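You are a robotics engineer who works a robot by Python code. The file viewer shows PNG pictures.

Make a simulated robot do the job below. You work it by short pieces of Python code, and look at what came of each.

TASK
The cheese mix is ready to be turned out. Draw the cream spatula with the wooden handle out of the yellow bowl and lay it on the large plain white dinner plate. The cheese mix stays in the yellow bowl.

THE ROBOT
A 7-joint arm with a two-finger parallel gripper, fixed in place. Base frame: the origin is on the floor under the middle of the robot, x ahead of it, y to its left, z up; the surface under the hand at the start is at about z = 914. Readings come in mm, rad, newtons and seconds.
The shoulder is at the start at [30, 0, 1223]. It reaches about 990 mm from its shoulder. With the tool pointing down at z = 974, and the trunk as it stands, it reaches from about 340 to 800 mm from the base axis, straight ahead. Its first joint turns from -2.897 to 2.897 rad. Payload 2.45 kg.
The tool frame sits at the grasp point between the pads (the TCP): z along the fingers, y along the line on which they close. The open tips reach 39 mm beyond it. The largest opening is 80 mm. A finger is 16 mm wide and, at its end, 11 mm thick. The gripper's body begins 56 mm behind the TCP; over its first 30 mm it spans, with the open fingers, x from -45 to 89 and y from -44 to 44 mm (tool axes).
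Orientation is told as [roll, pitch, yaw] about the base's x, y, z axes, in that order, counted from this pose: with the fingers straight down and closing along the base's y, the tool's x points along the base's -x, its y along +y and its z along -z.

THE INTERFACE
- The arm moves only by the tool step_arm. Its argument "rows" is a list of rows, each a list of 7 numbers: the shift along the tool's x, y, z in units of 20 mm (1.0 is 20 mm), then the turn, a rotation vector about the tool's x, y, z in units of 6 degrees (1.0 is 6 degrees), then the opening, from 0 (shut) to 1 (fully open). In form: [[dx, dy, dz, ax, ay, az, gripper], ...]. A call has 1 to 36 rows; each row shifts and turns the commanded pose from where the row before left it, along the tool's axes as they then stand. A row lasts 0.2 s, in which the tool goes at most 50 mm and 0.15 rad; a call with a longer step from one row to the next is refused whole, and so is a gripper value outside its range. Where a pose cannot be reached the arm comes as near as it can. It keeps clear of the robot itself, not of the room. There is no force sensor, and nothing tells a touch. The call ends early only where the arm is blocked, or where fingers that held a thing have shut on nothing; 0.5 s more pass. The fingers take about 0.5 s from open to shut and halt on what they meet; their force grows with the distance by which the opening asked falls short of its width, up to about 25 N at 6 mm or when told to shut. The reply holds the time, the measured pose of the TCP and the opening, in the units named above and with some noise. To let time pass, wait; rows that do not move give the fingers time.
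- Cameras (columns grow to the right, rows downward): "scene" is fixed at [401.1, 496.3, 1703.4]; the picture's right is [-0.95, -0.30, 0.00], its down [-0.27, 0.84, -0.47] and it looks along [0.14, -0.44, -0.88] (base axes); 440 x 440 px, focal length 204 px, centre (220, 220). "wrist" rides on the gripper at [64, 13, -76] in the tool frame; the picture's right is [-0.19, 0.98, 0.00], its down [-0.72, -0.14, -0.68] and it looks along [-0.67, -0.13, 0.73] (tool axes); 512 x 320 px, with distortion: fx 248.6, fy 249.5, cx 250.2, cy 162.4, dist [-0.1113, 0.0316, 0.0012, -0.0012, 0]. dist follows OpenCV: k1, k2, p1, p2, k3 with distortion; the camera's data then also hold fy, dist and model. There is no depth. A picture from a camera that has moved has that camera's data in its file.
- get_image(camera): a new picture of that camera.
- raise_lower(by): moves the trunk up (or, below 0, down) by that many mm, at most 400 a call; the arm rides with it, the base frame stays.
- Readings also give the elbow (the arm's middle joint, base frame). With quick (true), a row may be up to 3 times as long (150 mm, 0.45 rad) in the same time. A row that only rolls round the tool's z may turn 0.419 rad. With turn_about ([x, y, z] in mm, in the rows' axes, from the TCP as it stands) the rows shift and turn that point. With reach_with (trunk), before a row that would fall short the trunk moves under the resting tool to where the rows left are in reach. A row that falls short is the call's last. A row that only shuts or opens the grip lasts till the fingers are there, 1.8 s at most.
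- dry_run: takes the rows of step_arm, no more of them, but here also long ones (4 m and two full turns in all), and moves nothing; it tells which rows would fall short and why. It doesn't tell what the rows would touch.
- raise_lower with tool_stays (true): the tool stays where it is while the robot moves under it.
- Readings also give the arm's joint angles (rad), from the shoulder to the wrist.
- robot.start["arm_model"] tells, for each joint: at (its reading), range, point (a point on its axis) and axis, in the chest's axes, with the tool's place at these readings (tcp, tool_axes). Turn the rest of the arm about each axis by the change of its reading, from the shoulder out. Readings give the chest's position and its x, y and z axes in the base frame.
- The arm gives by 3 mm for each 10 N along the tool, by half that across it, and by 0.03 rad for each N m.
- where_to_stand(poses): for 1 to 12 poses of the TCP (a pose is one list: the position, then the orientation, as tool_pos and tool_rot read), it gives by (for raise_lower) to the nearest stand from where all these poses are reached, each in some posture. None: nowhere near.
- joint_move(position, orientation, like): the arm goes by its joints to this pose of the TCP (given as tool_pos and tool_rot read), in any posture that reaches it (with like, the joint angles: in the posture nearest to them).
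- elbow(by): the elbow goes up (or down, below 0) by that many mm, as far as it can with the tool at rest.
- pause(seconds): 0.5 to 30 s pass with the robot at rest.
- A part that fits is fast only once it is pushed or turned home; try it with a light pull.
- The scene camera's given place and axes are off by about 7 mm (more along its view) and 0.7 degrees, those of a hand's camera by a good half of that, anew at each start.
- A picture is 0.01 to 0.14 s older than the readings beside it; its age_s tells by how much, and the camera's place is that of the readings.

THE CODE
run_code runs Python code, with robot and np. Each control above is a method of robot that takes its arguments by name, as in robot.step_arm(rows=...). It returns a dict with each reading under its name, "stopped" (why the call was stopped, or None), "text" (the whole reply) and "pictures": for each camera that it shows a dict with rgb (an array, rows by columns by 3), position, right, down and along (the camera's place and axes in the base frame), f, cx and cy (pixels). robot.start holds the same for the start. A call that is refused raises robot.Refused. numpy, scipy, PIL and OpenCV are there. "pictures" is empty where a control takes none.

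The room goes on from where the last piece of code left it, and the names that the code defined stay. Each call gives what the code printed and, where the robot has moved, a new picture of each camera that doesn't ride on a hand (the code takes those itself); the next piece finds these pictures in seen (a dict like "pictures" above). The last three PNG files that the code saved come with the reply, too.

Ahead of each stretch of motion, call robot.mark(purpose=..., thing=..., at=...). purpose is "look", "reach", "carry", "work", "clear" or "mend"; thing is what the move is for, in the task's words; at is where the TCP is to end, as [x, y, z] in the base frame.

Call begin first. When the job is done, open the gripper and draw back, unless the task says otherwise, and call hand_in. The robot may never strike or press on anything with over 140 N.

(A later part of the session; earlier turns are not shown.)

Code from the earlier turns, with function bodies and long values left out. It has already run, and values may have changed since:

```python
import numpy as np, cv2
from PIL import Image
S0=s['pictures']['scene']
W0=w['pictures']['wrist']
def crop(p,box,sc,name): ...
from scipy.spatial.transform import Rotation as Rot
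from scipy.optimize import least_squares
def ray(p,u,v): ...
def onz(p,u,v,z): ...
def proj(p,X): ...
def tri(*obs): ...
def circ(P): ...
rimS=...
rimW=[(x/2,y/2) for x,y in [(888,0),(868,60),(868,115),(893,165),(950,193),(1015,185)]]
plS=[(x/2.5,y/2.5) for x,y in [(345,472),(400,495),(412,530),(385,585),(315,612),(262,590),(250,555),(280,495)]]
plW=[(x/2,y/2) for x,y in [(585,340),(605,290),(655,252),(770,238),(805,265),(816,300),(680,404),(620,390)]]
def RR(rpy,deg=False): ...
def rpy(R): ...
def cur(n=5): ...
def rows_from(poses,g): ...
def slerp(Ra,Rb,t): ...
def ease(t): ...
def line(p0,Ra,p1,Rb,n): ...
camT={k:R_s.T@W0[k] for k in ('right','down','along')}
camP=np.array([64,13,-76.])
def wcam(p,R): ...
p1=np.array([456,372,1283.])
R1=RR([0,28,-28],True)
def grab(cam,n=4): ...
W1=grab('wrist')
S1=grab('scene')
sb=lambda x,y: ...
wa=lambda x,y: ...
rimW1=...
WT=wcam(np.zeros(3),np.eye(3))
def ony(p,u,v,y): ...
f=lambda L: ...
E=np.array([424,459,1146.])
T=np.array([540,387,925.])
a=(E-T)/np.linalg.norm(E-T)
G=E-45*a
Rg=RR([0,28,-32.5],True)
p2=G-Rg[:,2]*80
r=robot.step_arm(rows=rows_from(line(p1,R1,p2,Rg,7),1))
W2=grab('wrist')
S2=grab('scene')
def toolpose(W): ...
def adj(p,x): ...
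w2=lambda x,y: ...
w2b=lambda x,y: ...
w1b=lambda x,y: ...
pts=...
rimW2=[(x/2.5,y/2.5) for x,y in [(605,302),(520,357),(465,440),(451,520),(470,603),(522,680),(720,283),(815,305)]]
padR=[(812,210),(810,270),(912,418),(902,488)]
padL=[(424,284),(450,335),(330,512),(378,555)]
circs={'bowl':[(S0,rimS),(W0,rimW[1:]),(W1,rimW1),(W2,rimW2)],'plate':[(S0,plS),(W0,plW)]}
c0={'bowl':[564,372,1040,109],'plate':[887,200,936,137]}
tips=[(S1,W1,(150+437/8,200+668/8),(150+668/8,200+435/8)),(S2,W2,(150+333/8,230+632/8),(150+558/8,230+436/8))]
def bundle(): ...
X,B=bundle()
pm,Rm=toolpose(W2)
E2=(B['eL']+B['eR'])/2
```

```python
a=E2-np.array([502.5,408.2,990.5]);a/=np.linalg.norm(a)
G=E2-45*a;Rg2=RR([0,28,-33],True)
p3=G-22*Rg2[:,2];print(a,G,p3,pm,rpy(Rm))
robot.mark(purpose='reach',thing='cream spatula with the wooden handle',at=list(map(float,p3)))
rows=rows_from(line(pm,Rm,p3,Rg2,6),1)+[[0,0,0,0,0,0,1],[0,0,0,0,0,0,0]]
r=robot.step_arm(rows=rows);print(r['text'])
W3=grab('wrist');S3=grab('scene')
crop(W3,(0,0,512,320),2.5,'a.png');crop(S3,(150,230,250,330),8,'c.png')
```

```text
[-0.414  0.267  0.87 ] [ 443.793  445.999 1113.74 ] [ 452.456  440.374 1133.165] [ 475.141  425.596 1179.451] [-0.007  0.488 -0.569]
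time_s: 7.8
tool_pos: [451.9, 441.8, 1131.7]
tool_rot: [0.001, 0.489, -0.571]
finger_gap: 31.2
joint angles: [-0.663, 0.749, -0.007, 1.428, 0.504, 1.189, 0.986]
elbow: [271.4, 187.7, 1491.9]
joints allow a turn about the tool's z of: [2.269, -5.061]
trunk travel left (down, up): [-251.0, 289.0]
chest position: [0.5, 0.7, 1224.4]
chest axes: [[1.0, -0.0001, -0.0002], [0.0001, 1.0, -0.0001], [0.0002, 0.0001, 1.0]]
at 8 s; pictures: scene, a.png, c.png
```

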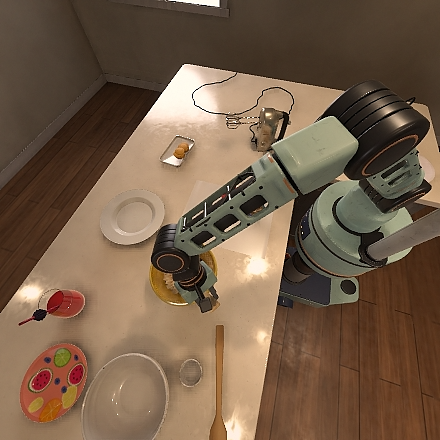

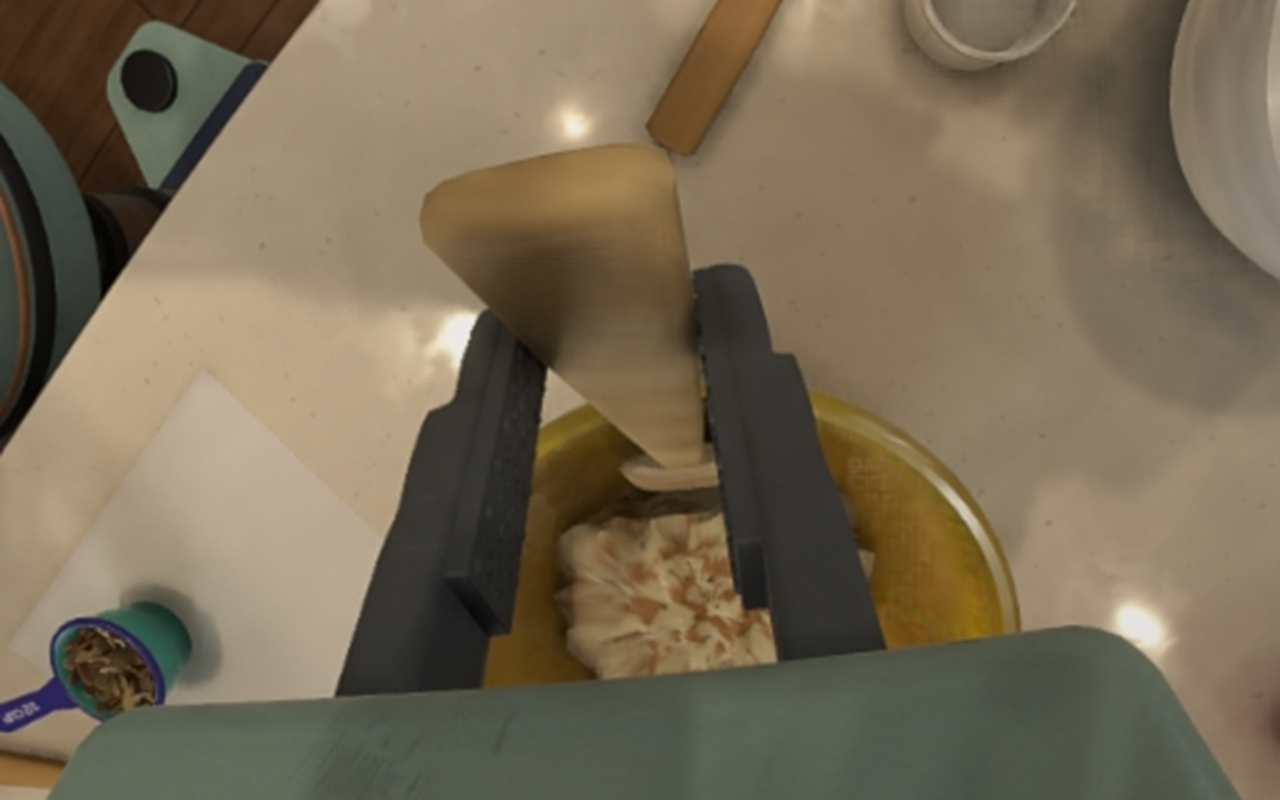

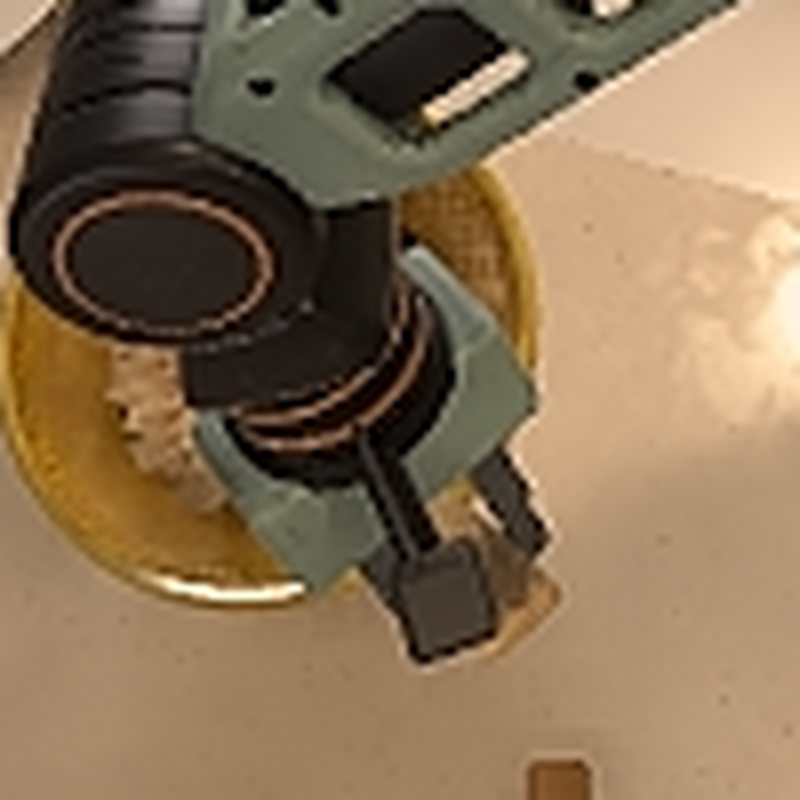

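```python
q=adj(WT,X)
for u in [(694,272),(733,542),(744,608)]: print('R',ony(q,u[0]/2.5,u[1]/2.5,15.6))
for u in [(470,576),(510,633),(547,368)]: print('L',ony(q,u[0]/2.5,u[1]/2.5,-15.6))
pg,Rgm=toolpose(W3)
print(proj(adj(W3,X),[B['eL'],B['eR'],B['neck']])*2.5)
hd=np.array([-np.cos(np.radians(33)),np.sin(np.radians(33)),0])
p4=p3+np.array([0,0,160])+hd*160*np.tan(np.radians(15))
robot.mark(purpose='carry',thing='cream spatula with the wooden handle',at=[715,165,965])
r=robot.step_arm(rows=rows_from(line(p3,Rg2,p4,Rg2,10),0));print(p4,r['text'])
W4=grab('wrist');S4=grab('scene')
crop(W4,(0,0,512,320),2.5,'a.png');crop(S4,(130,210,270,350),6,'c.png')
```

```text
R [19.116 15.6    2.142]
R [-145.478   15.6     69.647]
R [ -6.396  15.6   -35.827]
L [  6.663 -15.6   -35.367]
L [ -7.672 -15.6   -35.333]
L [ -7.225 -15.6    20.088]
[[421.19  207.294]
 [659.952 161.794]
 [679.988 464.012]]
[ 416.5    463.724 1293.165] time_s: 10.5
tool_pos: [416.1, 460.8, 1292.8]
tool_rot: [0.001, 0.489, -0.571]
finger_gap: 31.2
joint angles: [-0.721, 0.567, 0.002, 1.3, 0.473, 1.435, 1.192]
elbow: [220.3, 165.4, 1542.2]
joints allow a turn about the tool's z of: [1.92, -5.236]
trunk travel left (down, up): [-251.0, 289.0]
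chest position: [0.5, 0.7, 1224.4]
chest axes: [[1.0, -0.0001, -0.0003], [0.0001, 1.0, -0.0002], [0.0003, 0.0002, 1.0]]
at 10 s; pictures: scene, a.png, c.png
```

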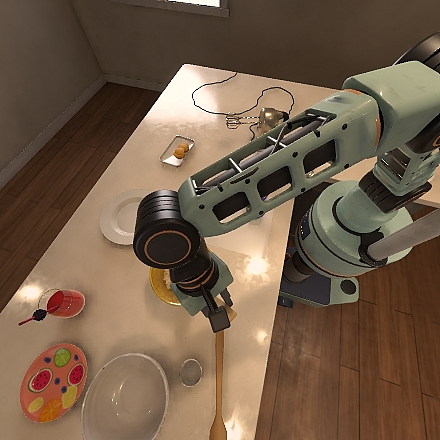

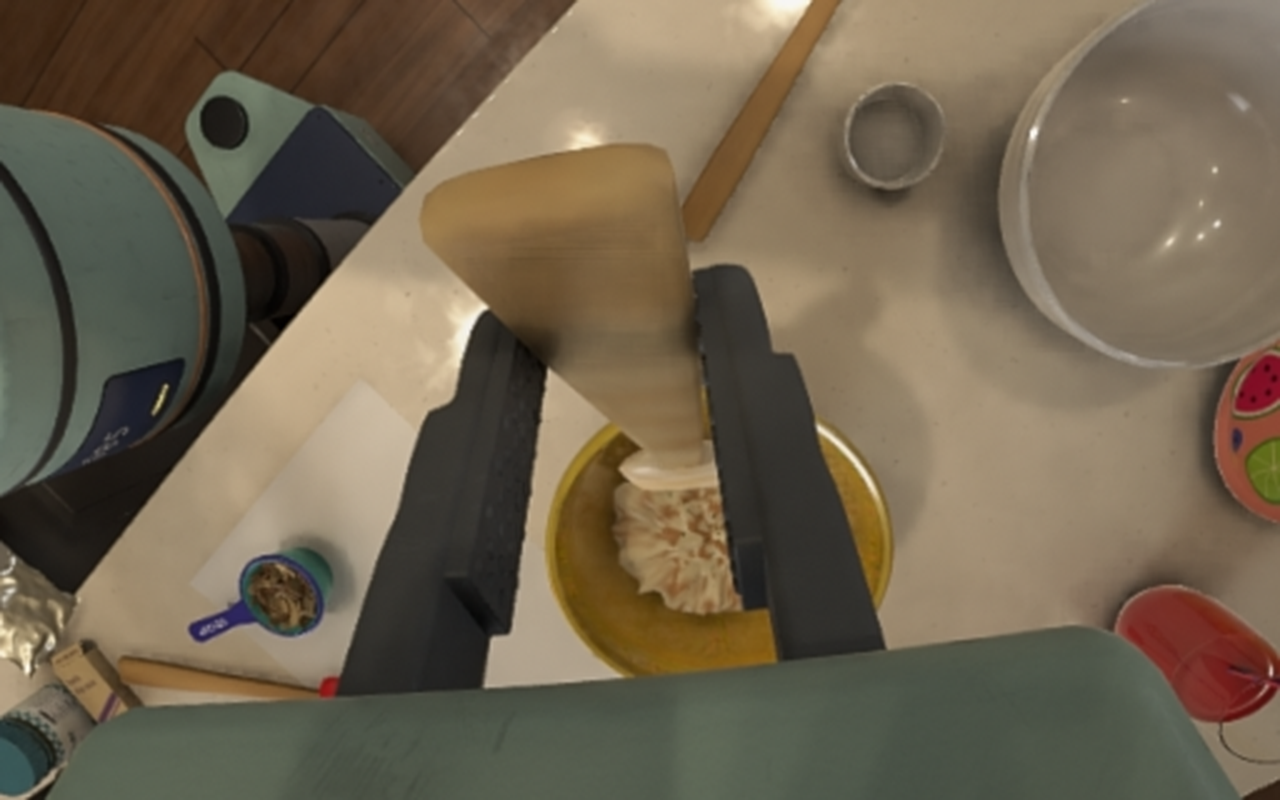

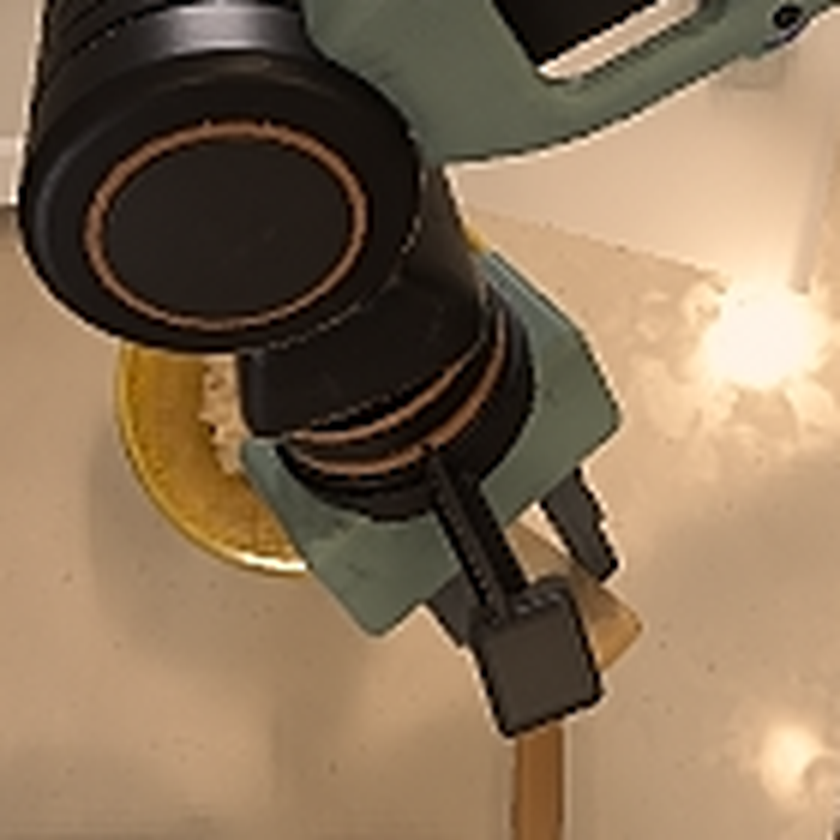

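```python
Et=Rgm.T@(E2-pg);at_=Rgm.T@a;Tt=Et-268*at_;Gt=Et-45*at_
print(Et,at_,Tt,Gt)
PC=np.array([883.3,200.2]);yaw=8.
fw=np.array([np.cos(np.radians(yaw)),np.sin(np.radians(yaw))])
def placepose(tipz,elev,off=58):
    R=RR([0,28-60.5+elev,yaw],True);return np.r_[PC+off*fw,tipz]-R@Tt,R
pf,Rf=placepose(922,5.6);ph,Rh=placepose(955,15)
print(pf,ph)
n=22;path=[]
for i in range(n+1):
    t=ease(i/n)
    R=RR([0,28+(-17.5-28)*t,-33+(yaw+33)*t],True)
    p=p4+(ph-p4)*t;p[2]+=35*4*t*(1-t)
    path.append((p,R));tip=p+R@Tt
    if i%2==0:print(p,tip,round(np.linalg.norm(tip[:2]-[563,371])),round(np.linalg.norm(p[:2]-[563,371])))
print(robot.dry_run(rows=rows_from(path+[(pf,Rf),(pf+[15,0,0],Rf),(pf+[-40,0,130],Rf)],0))['text'])
```

```text
[37.74  -1.645 -2.265] [ 0.843 -0.003 -0.538] [-188.106   -0.771  142.016] [-0.182 -1.499 21.961]
[710.881 176.747 963.544] [ 720.685  178.125 1033.878]
[ 416.5    463.724 1293.165] [ 499.456  408.932 1079.463] 74 173
[ 422.661  457.939 1290.692] [ 509.301  402.532 1078.616] 62 165
[ 440.644  441.055 1282.815] [ 538.093  384.479 1075.799] 28 141
[ 468.993  414.438 1268.411] [ 583.485  357.925 1070.293] 24 104
[ 505.411  380.245 1246.338] [ 641.337  327.198 1061.236] 90 58
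[ 546.948  341.247 1216.263] [ 705.886  296.616 1048.039] 161 34
[ 590.238  300.602 1179.363] [ 770.559  269.377 1030.829] 231 75
[ 631.774  261.603 1138.626] [ 829.245  247.077 1010.771] 294 129
[ 668.192  227.411 1098.614] [877.424 230.016 990.133] 345 178
[ 696.541  200.794 1064.689] [912.557 217.953 971.977] 382 216
[ 714.524  183.909 1041.908] [933.701 210.702 959.468] 404 241
[ 720.685  178.125 1033.878] [940.736 208.272 955.   ] 411 249
every row is in reach
at 10 s; pictures: scene
```

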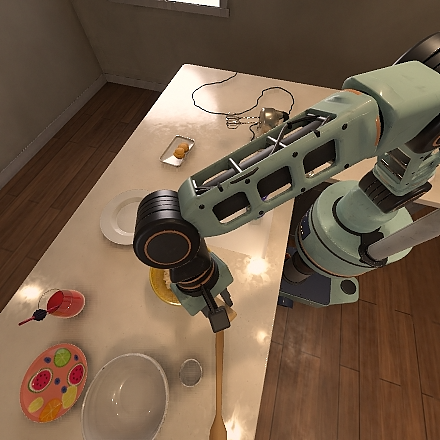

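```python
ph,Rh=placepose(962,15)
n=22;path=[]
for i in range(n+1):
    t=ease(i/n)
    R=RR([0,28+(-17.5-28)*t,-33+(yaw+33)*t],True)
    p=p4+(ph-p4)*t;p[2]+=55*4*t*(1-t)
    path.append((p,R))
robot.mark(purpose='carry',thing='cream spatula with the wooden handle',at=list(map(float,pf)))
r=robot.step_arm(rows=rows_from(path,0));print(ph,r['text'])
W5=grab('wrist',8);S5=grab('scene',6)
crop(W5,(0,0,512,320),2.5,'a.png');crop(S5,(90,160,210,260),9,'c.png')
p5,R5=toolpose(W5);print(p5,np.degrees(rpy(R5)))
print((proj(adj(S5,X),[p5+R5@Tt,p5+R5@(Et-187*at_),p5+R5@Et])-[90,160])*9)
```

```text
[ 720.685  178.125 1040.878] time_s: 15.2
tool_pos: [718.9, 180.0, 1039.5]
tool_rot: [0.004, -0.305, 0.139]
finger_gap: 31.2
joint angles: [-0.283, 0.894, -0.035, 1.382, -0.01, 0.562, 0.133]
elbow: [358.5, 92.9, 1446.7]
joints allow a turn about the tool's z of: [3.491, -3.84]
trunk travel left (down, up): [-251.0, 289.0]
chest position: [0.4, 0.9, 1224.4]
chest axes: [[1.0, -0.0001, -0.0002], [0.0001, 1.0, -0.0003], [0.0002, 0.0003, 1.0]]
[ 720.122  177.69  1039.121] [  0.259 -17.578   7.821]
[[247.099 449.59 ]
 [391.763 450.904]
 [759.657 454.246]]
at 15 s; pictures: scene, a.png, c.png
```

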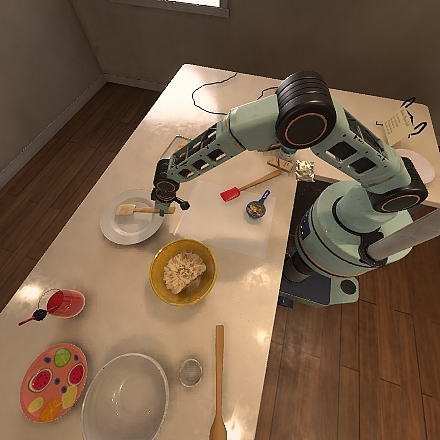

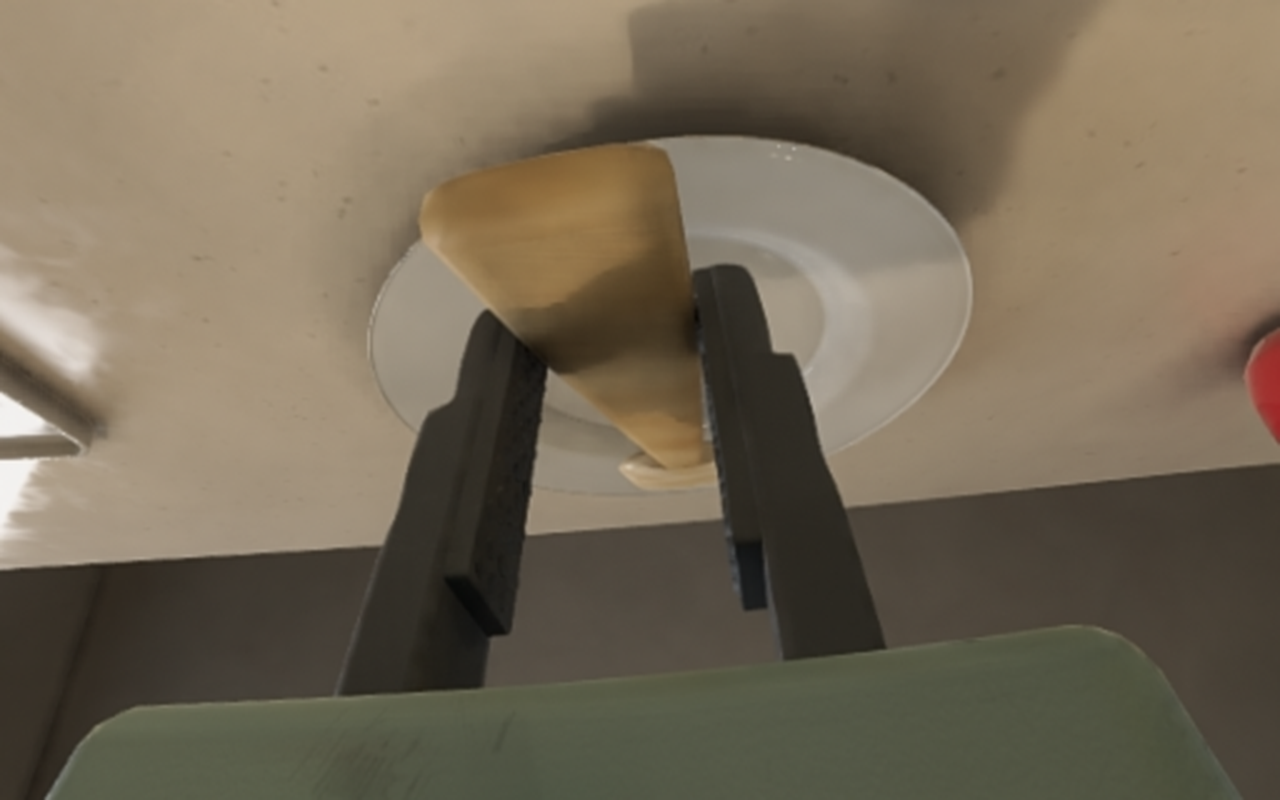

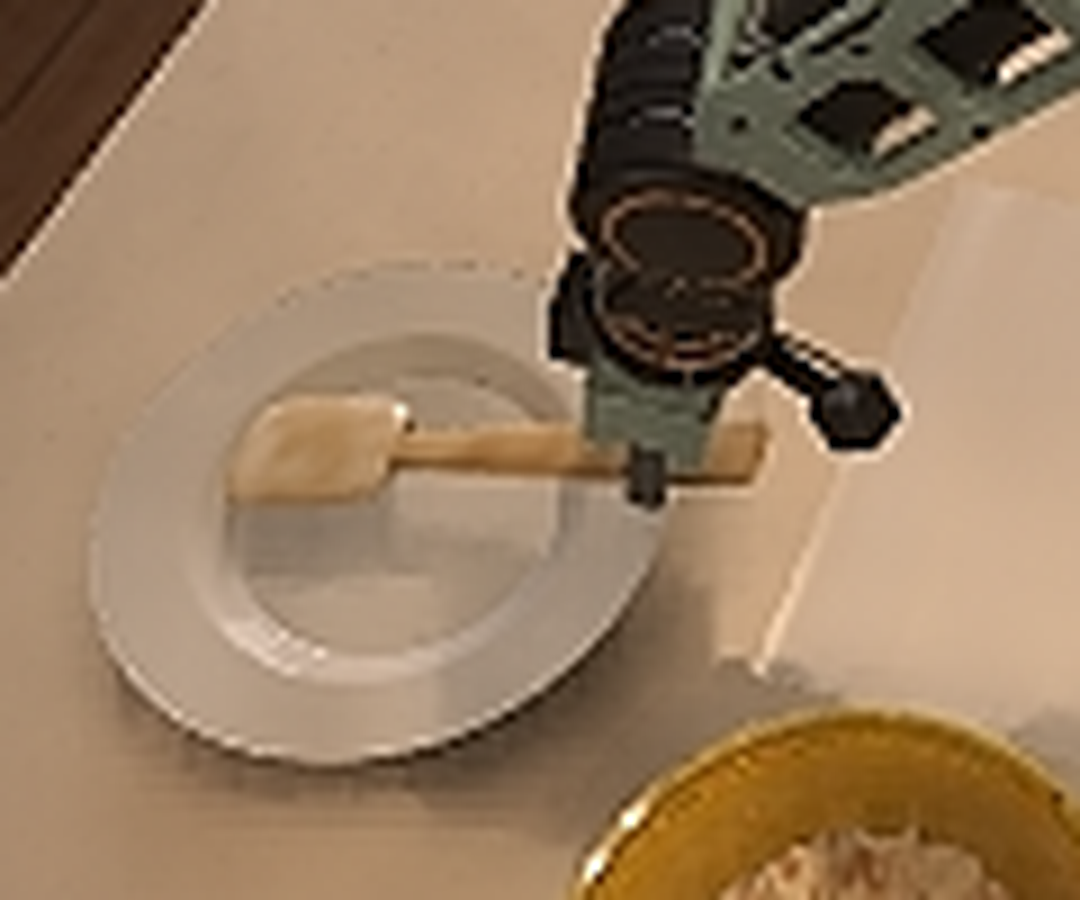

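```python
h=lambda L:[(x/2.5,y/2.5) for x,y in L]
plW5=h([(420,238),(380,288),(367,345),(385,400),(415,433),(600,494),(830,455),(900,415),(955,355),(973,290),(950,222),(880,168),(800,143),(720,135),(660,139)])
circs['plate']=[(S0,plS),(W0,plW),(W5,plW5),(S5,[(90+x/9,160+y/9) for x,y in [(88,570),(120,685),(200,742),(330,768),(480,735),(600,650),(660,545),(420,260),(270,305),(150,410)]])]
g11=lambda L:[(90+x/11,180+y/11) for x,y in L]; g7=lambda L:[(280+x/7,100+y/7) for x,y in L]
circs['well']=[(S0,g11([(520,241),(620,268),(683,370),(640,490),(540,565),(440,581),(340,540),(295,440),(330,335),(420,263)])),(W0,g7([(340,305),(275,365),(250,440),(280,525),(350,568),(430,580),(500,570)])),(W5,h([(700,238),(760,246),(805,275),(824,320),(806,372),(600,423),(552,407)]))]
c0['well']=[883,200,919,77]
circs['inner']=[(S0,g11([(520,186),(640,218),(720,350),(440,617),(240,400),(350,240)])),(W0,g7([(380,265),(260,345),(203,470),(280,595),(430,630)])),(W5,h([(720,228),(800,243),(855,280),(872,325),(850,380)]))]
c0['inner']=[883,200,930,92]
X2,B2=bundle()
crop(W5,(250,40,400,200),6,'a.png')
# blade outline in tool frame
q=adj(S5,X2);nt=np.cross(at_,[0,1,0]);nw=R5@nt;P0=p5+R5@Tt
for u in [(228,500),(232,460),(270,402),(405,398),(378,495),(400,450),(752,483),(768,425)]:
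    o,d=ray(q,90+u[0]/9,160+u[1]/9);Y=o+d*((P0-o)@nw)/(d@nw);Yt=R5.T@(Y-p5);print(u,round((Et-Yt)@at_,1),round(Yt[1],1))
```

```text
rms 0.7033226580338039 [  1.631   2.6     0.822   0.004   0.001   0.012   5.238  -4.196   2.727
   0.004   0.007  -0.004 -20.903]
eL [ 416.46   445.167 1151.821]
eR [ 433.686  470.607 1153.021]
neck [506.691 404.983 991.567]
pa1 [687.653 223.4   915.11 ]
pa2 [302.695 212.515 914.737]
pa3 [310.787 -90.3   915.631]
pa4 [696.102 -77.93  914.193]
spoon [415.042 492.852 920.112]
bowl [ 563.449  370.701 1037.352  110.159]
plate [883.72  198.646 937.    135.907]
well [884.753 198.417 917.94   77.169]
inner [882.711 198.071 931.537  94.039]
(228, 500) 268.2 23.6
(232, 460) 276.4 2.1
(270, 402) 269.8 -30.2
(405, 398) 193.7 -32.4
(378, 495) 186.4 19.5
(400, 450) 184.6 -4.2
(752, 483) 0.2 10.5
(768, 425) 1.1 -18.3
at 15 s; pictures: a.png
```

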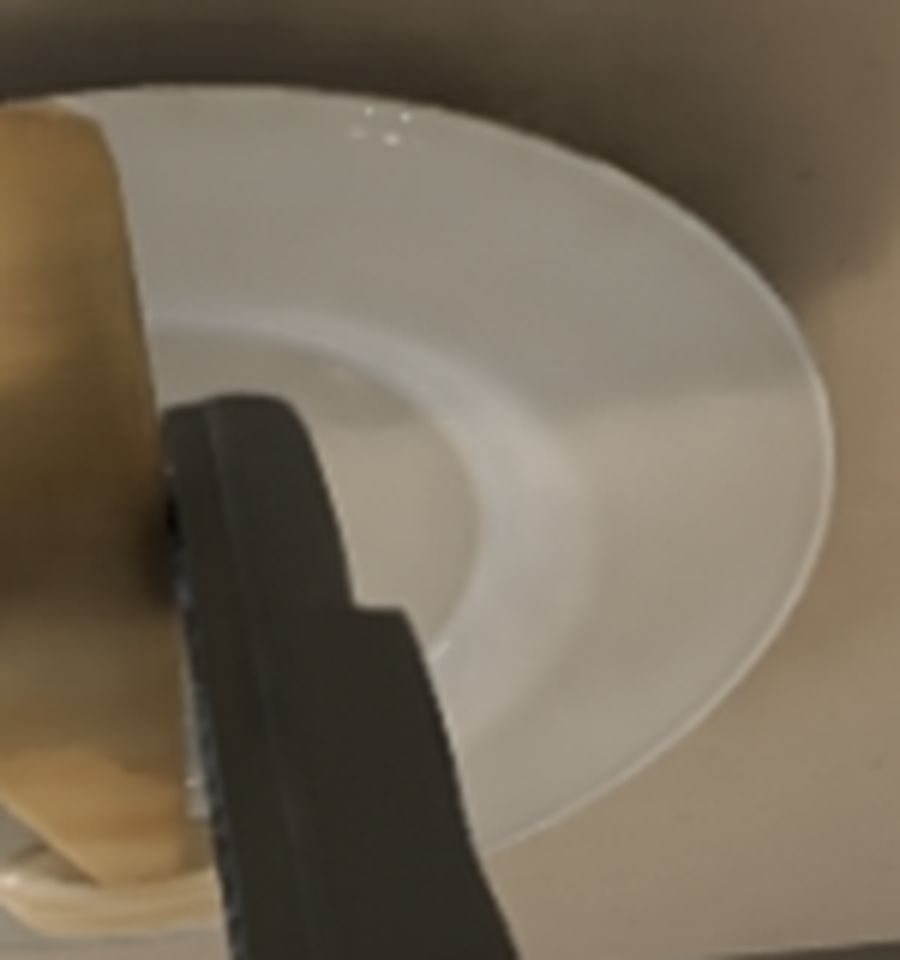

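```python
PC=np.array([884,199.5])
pf,Rf=placepose(921,6.0,61);print(pf)
robot.mark(purpose='carry',thing='cream spatula with the wooden handle',at=list(map(float,pf)))
r=robot.step_arm(rows=rows_from(line(p5,R5,pf,Rf,9),0));print(r['text'])
W6=grab('wrist',8);S6=grab('scene',6)
crop(W6,(0,0,512,320),2.5,'a.png');crop(S6,(90,160,210,260),9,'c.png')
p6,R6=toolpose(W6);print(p6,np.degrees(rpy(R6)))
Image.fromarray(np.hstack([W5['rgb'][50:210,160:310],W6['rgb'][50:210,160:310]])).resize((1500,800),Image.LANCZOS).save('b.png')
```

```text
[714.845 176.506 964.162]
time_s: 17.5
tool_pos: [715.1, 177.1, 963.8]
tool_rot: [0.003, -0.462, 0.142]
finger_gap: 31.2
joint angles: [-0.316, 0.974, -0.072, 1.513, -0.019, 0.197, 0.168]
elbow: [371.9, 110.4, 1420.3]
joints allow a turn about the tool's z of: [3.84, -4.014]
trunk travel left (down, up): [-251.0, 289.0]
chest position: [0.6, 0.7, 1224.4]
chest axes: [[1.0, -0.0001, -0.0004], [0.0001, 1.0, -0.0001], [0.0004, 0.0001, 1.0]]
[716.436 176.594 964.14 ] [  0.238 -26.717   7.839]
at 17 s; pictures: scene, a.png, c.png, b.png
```

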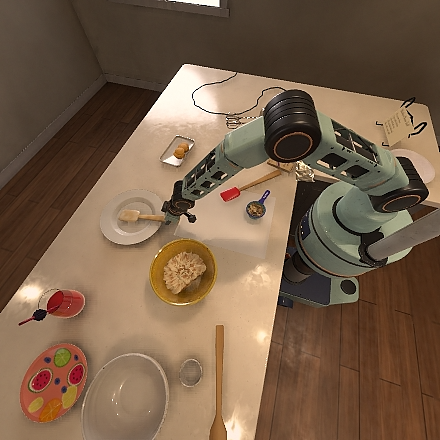

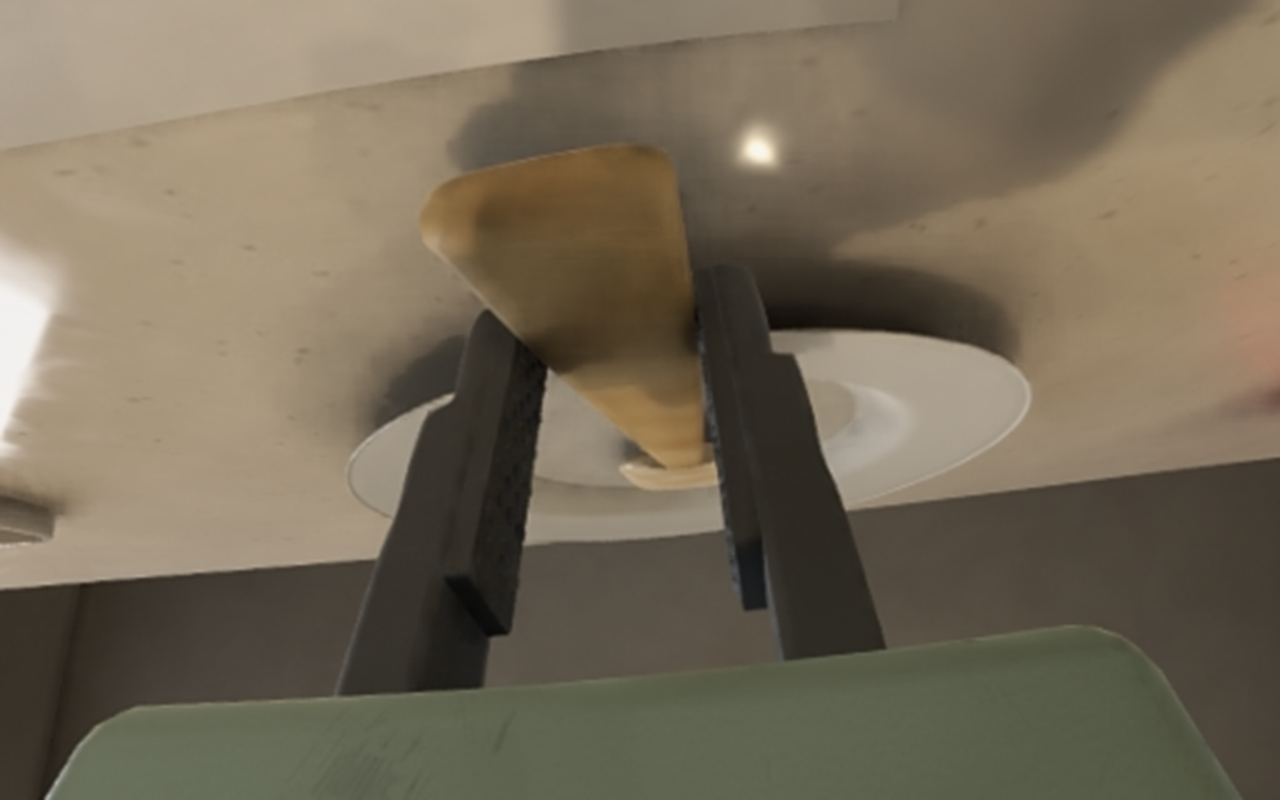

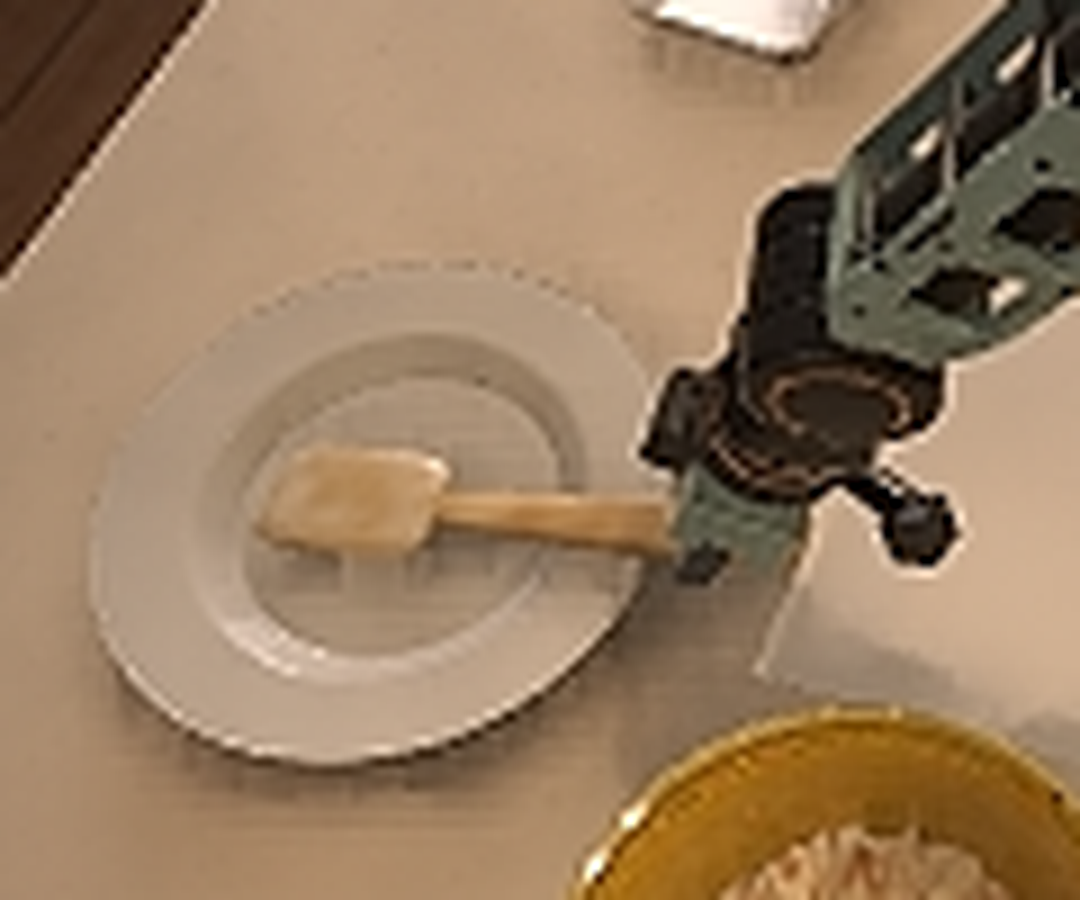

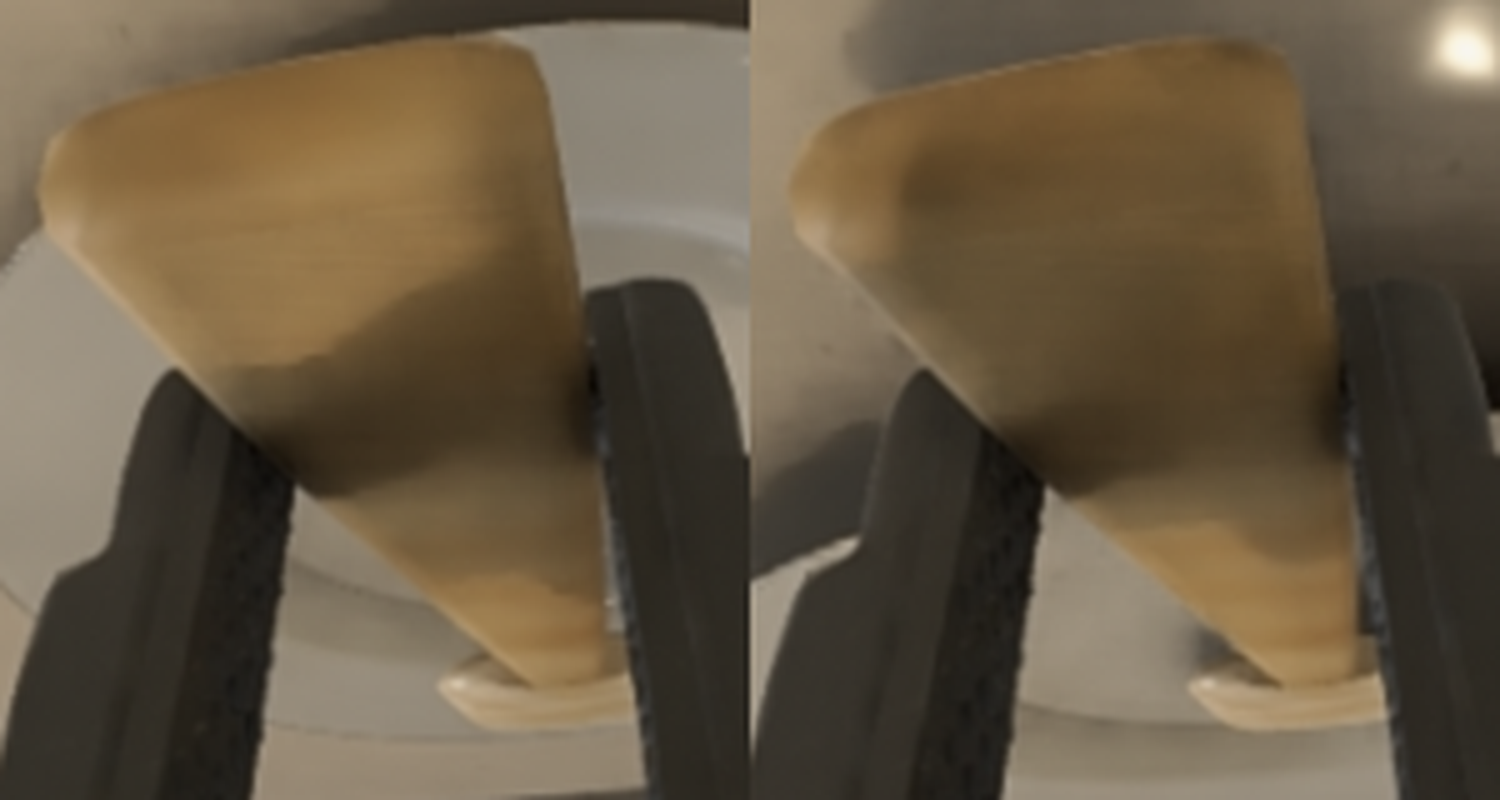

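```python
circs['plate'].append((W6,h([(452,392),(400,417),(360,446),(345,475),(360,500),(390,518),(600,541),(715,533),(850,506),(940,473),(1005,435),(1031,395),(1010,362),(950,340),(870,330),(775,329)])))
circs['well'].append((W6,h([(810,378),(845,385),(856,405),(845,428),(825,443),(600,485),(540,476)])))
pts['pa1'][0].append((W6,898/2.5,20/2.5))
pts['eL'][0].append((W3,424/2.5,203/2.5));pts['eR'][0].append((W3,667/2.5,155/2.5));pts['neck'][0].append((W3,683/2.5,467/2.5))
X3,B3=bundle()
Et3=Rgm.T@((B3['eL']+B3['eR'])/2-pg);Nt=Rgm.T@(B3['neck']-pg)
print(p6+R6@Et3,p6+R6@Nt,p6+R6@Tt)
```

```text
rms 1.0971209849330126 [  2.151   2.265  -3.321   0.001   0.009   0.01    8.943  -4.613  -0.004
   0.005   0.011  -0.012 -23.951]
eL [ 416.853  445.288 1155.451]
eR [ 434.104  471.265 1155.83 ]
neck [ 505.898  407.117 1001.689]
pa1 [686.098 227.002 918.719]
pa2 [300.921 212.955 915.045]
pa3 [309.608 -89.419 915.651]
pa4 [692.864 -76.889 914.331]
spoon [414.068 494.546 920.371]
bowl [ 562.26   371.564 1040.601  109.251]
plate [874.968 198.817 942.665 132.31 ]
well [876.814 198.718 923.373  74.719]
inner [874.809 197.789 936.889  92.181]
[680.065 170.308 950.894] [858.873 196.425 939.445] [946.167 208.037 921.856]
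at 17 s; pictures: none, as the robot has not moved
```

```python
q6=adj(W6,X2);q5=adj(W5,X2)
print(onz(q6,898/2.5,20/2.5,914.5))
for z in (931,934,937,940,943):
    print(z,circ([onz(q6,*u,z) for u in circs['plate'][-1][1]]),circ([onz(q5,*u,z) for u in plW5]))
for u5,u6 in [((346,201),(303,351)),((342,213),(299,360)),((373,102),(321,273)),((323,68),(249,247)),((997,73),(1105,214)),((890,77),(980,222)),((841,79),(930,228)),((205,262),(147,401))]:
    print(tri((q5,u5[0]/2.5,u5[1]/2.5),(q6,u6[0]/2.5,u6[1]/2.5)))
d=np.abs(S6['rgb'].astype(float)-S0['rgb'])*4
Image.fromarray(np.clip(d,0,255).astype(np.uint8)[160:320,90:250]).resize((960,960),Image.NEAREST).save('a.png')
```

```text
[690.425 228.346 914.5  ]
931 (array([924.29 , 202.326]), np.float64(157.3600853825743), np.float64(3.5919168430065453)) (array([893.657, 199.3  ]), np.float64(141.27727015218338), np.float64(0.5119779391775413))
934 (array([911.521, 201.344]), np.float64(150.69626648673085), np.float64(3.439807855060008)) (array([888.781, 198.96 ]), np.float64(138.62890358091136), np.float64(0.5023804628256583))
937 (array([898.752, 200.361]), np.float64(144.03244759088258), np.float64(3.2876988671135203)) (array([883.905, 198.621]), np.float64(135.9805370096434), np.float64(0.4927829864737742))
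940 (array([885.983, 199.379]), np.float64(137.36862869503122), np.float64(3.1355898791669747)) (array([879.029, 198.282]), np.float64(133.33217043837726), np.float64(0.48318551012189664))
943 (array([873.214, 198.397]), np.float64(130.70480979918318), np.float64(2.9834808912204185)) (array([874.153, 197.943]), np.float64(130.6838038671104), np.float64(0.47358803377002456))
(array([776.699,  85.086, 915.442]), [0.7, 0.7])
(array([781.693,  81.25 , 915.535]), [0.6, 0.6])
(array([740.344, 109.381, 915.71 ]), [0.6, 0.6])
(array([727.8 ,  99.06, 915.49]), [0.5, 0.5])
(array([746.885, 303.607, 915.668]), [0.3, 0.3])
(array([746.243, 268.538, 916.047]), [0.2, 0.2])
(array([743.882, 252.66 , 918.693]), [1.3, 1.3])
(array([797.784,  17.053, 915.178]), [1.0, 1.0])
at 17 s; pictures: a.png
```

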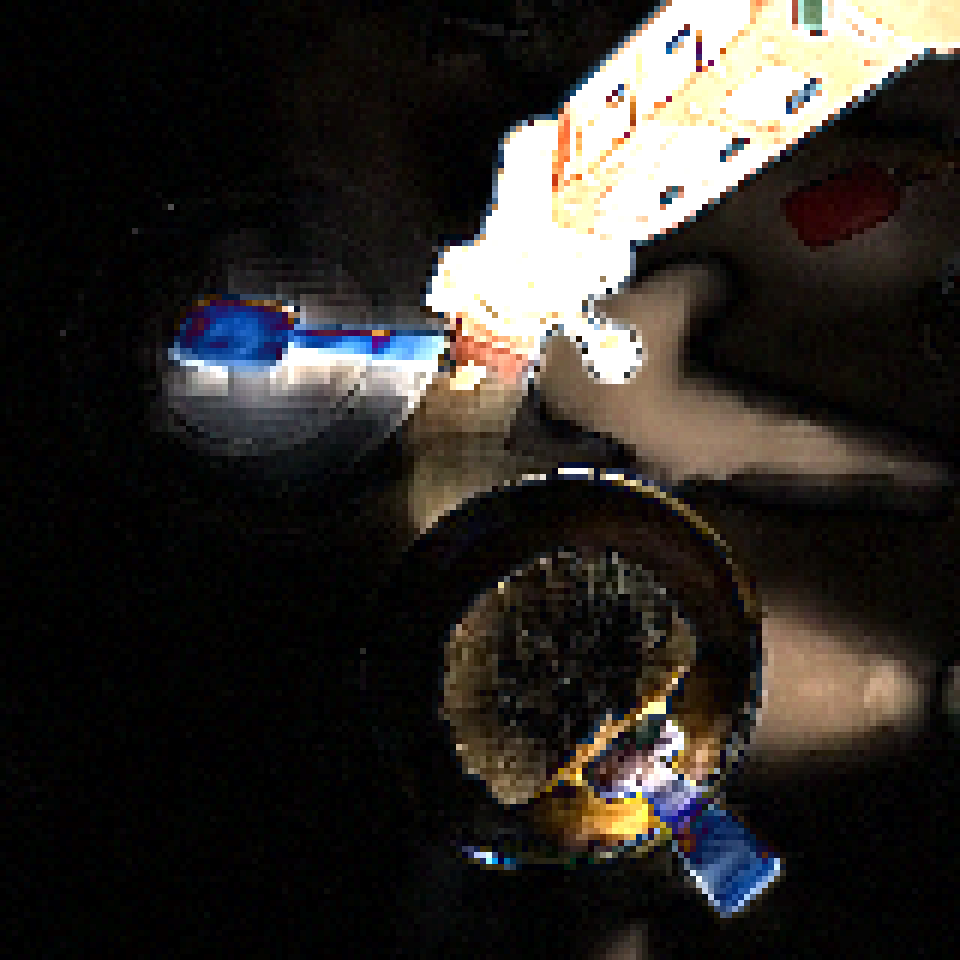

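```python
pe=pf-Rf[:,2]*150+np.array([0,0,40])
robot.mark(purpose='clear',thing='cream spatula with the wooden handle',at=list(map(float,pe)))
rows=[[0,0,0,0,0,0,0.65],[0,0,0,0,0,0,0.65]]+rows_from(line(pf,Rf,pe,Rf,9),[.65,.65,.75,.9,1,1,1,1,1])
r=robot.step_arm(rows=rows);print(r['text'])
W7=grab('wrist',4);S7=grab('scene',6)
crop(W7,(0,0,512,320),2.5,'a.png');crop(S7,(90,170,230,320),7,'c.png')
Image.fromarray(np.hstack([S0['rgb'],S7['rgb']])).resize((1760,880),Image.LANCZOS).save('b.png')
```

```text
time_s: 20.5
tool_pos: [649.0, 168.2, 1139.1]
tool_rot: [0.003, -0.466, 0.139]
finger_gap: 80.1
joint angles: [-0.358, 0.56, -0.098, 1.759, -0.03, 0.361, 0.171]
elbow: [264.3, 85.1, 1546.7]
joints allow a turn about the tool's z of: [3.665, -4.014]
trunk travel left (down, up): [-251.0, 289.0]
chest position: [0.4, 0.6, 1224.4]
chest axes: [[1.0, -0.0001, -0.0002], [0.0001, 1.0, 0.0], [0.0002, 0.0, 1.0]]
at 20 s; pictures: scene, a.png, c.png, b.png
```

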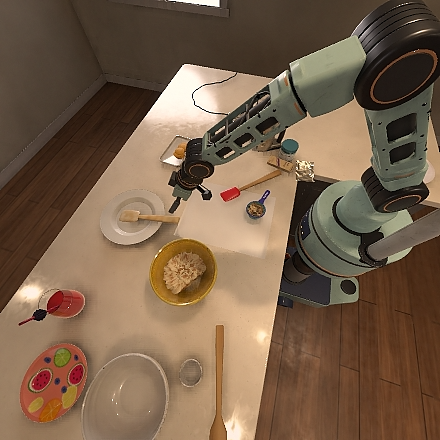

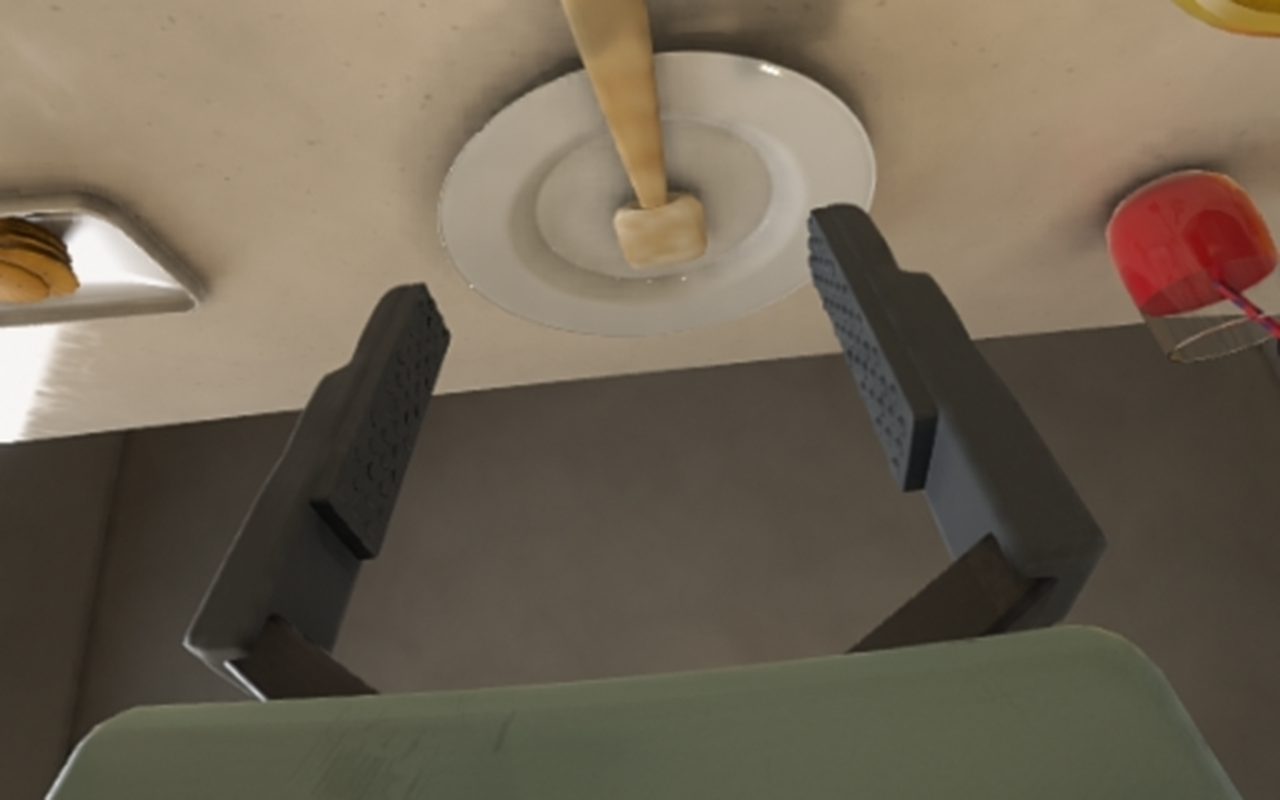

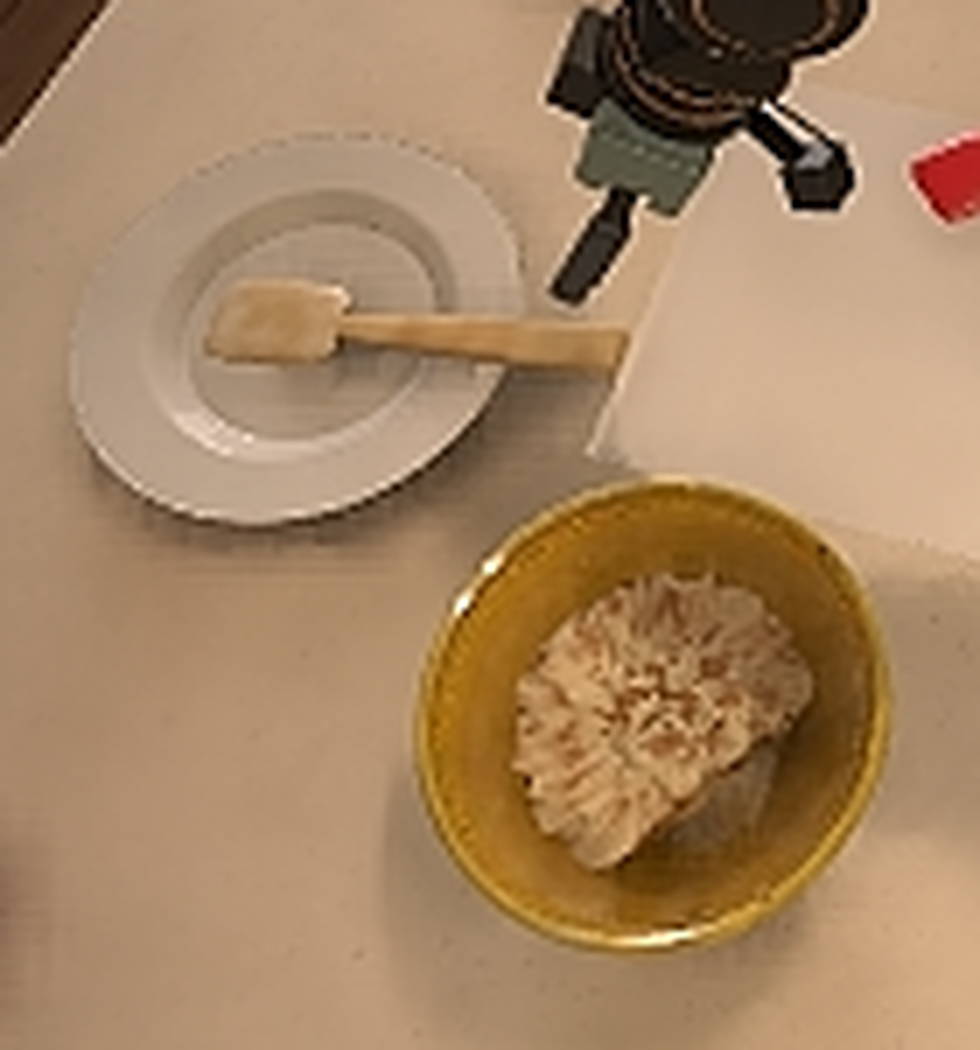

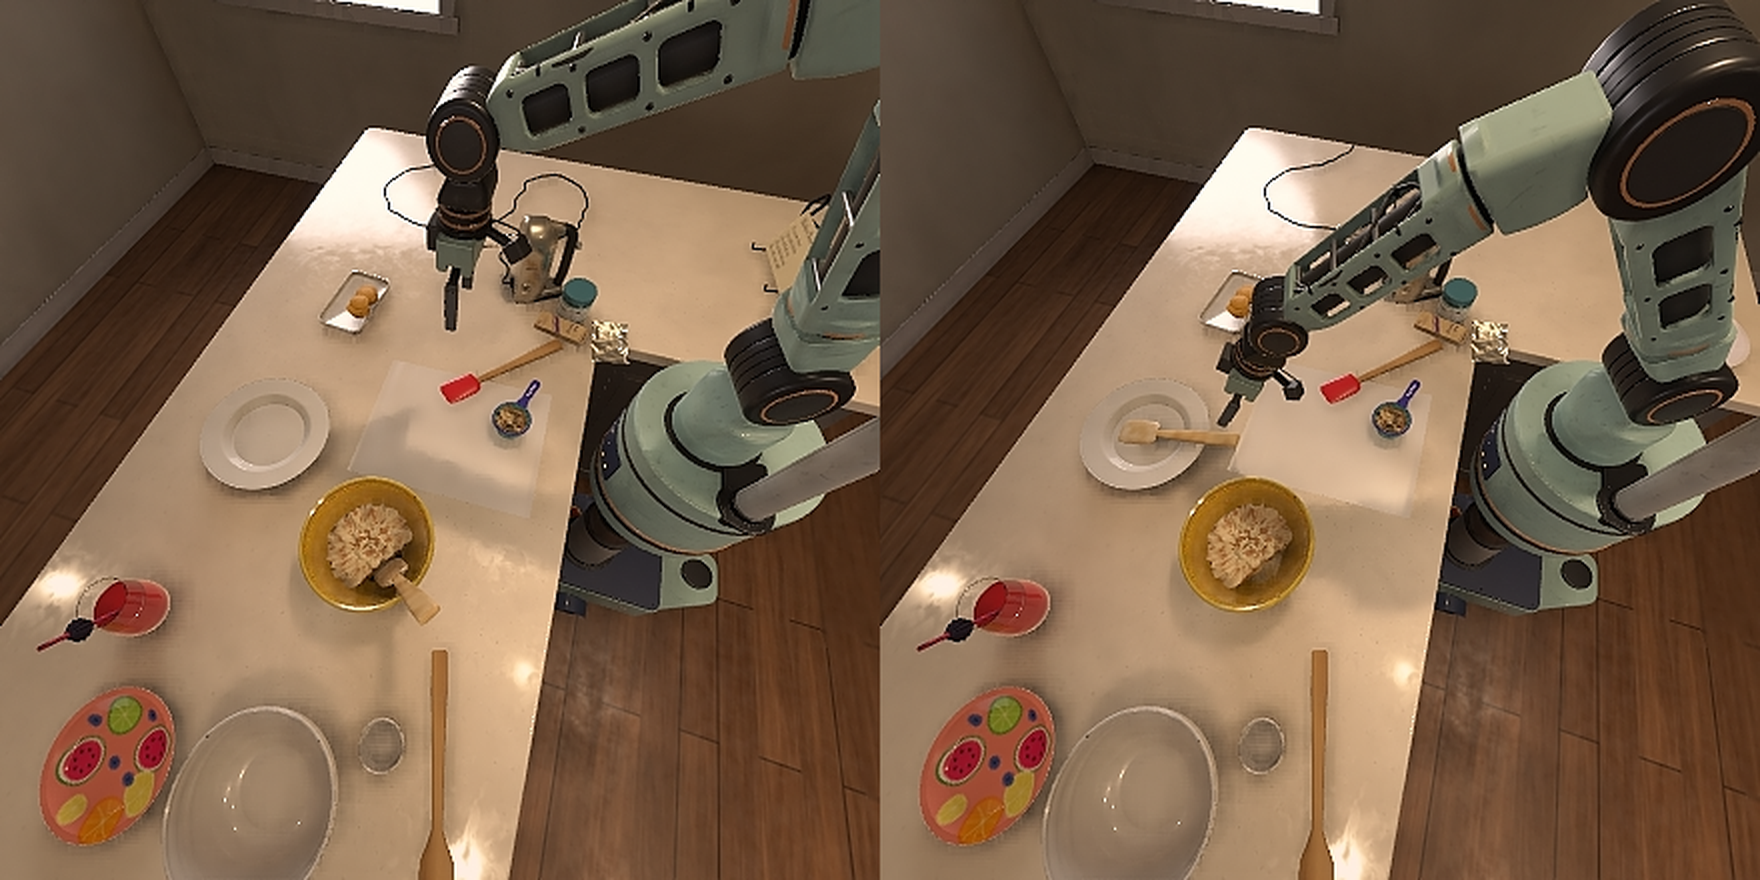

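Request:
hand_in()

```text
Handed in.
```

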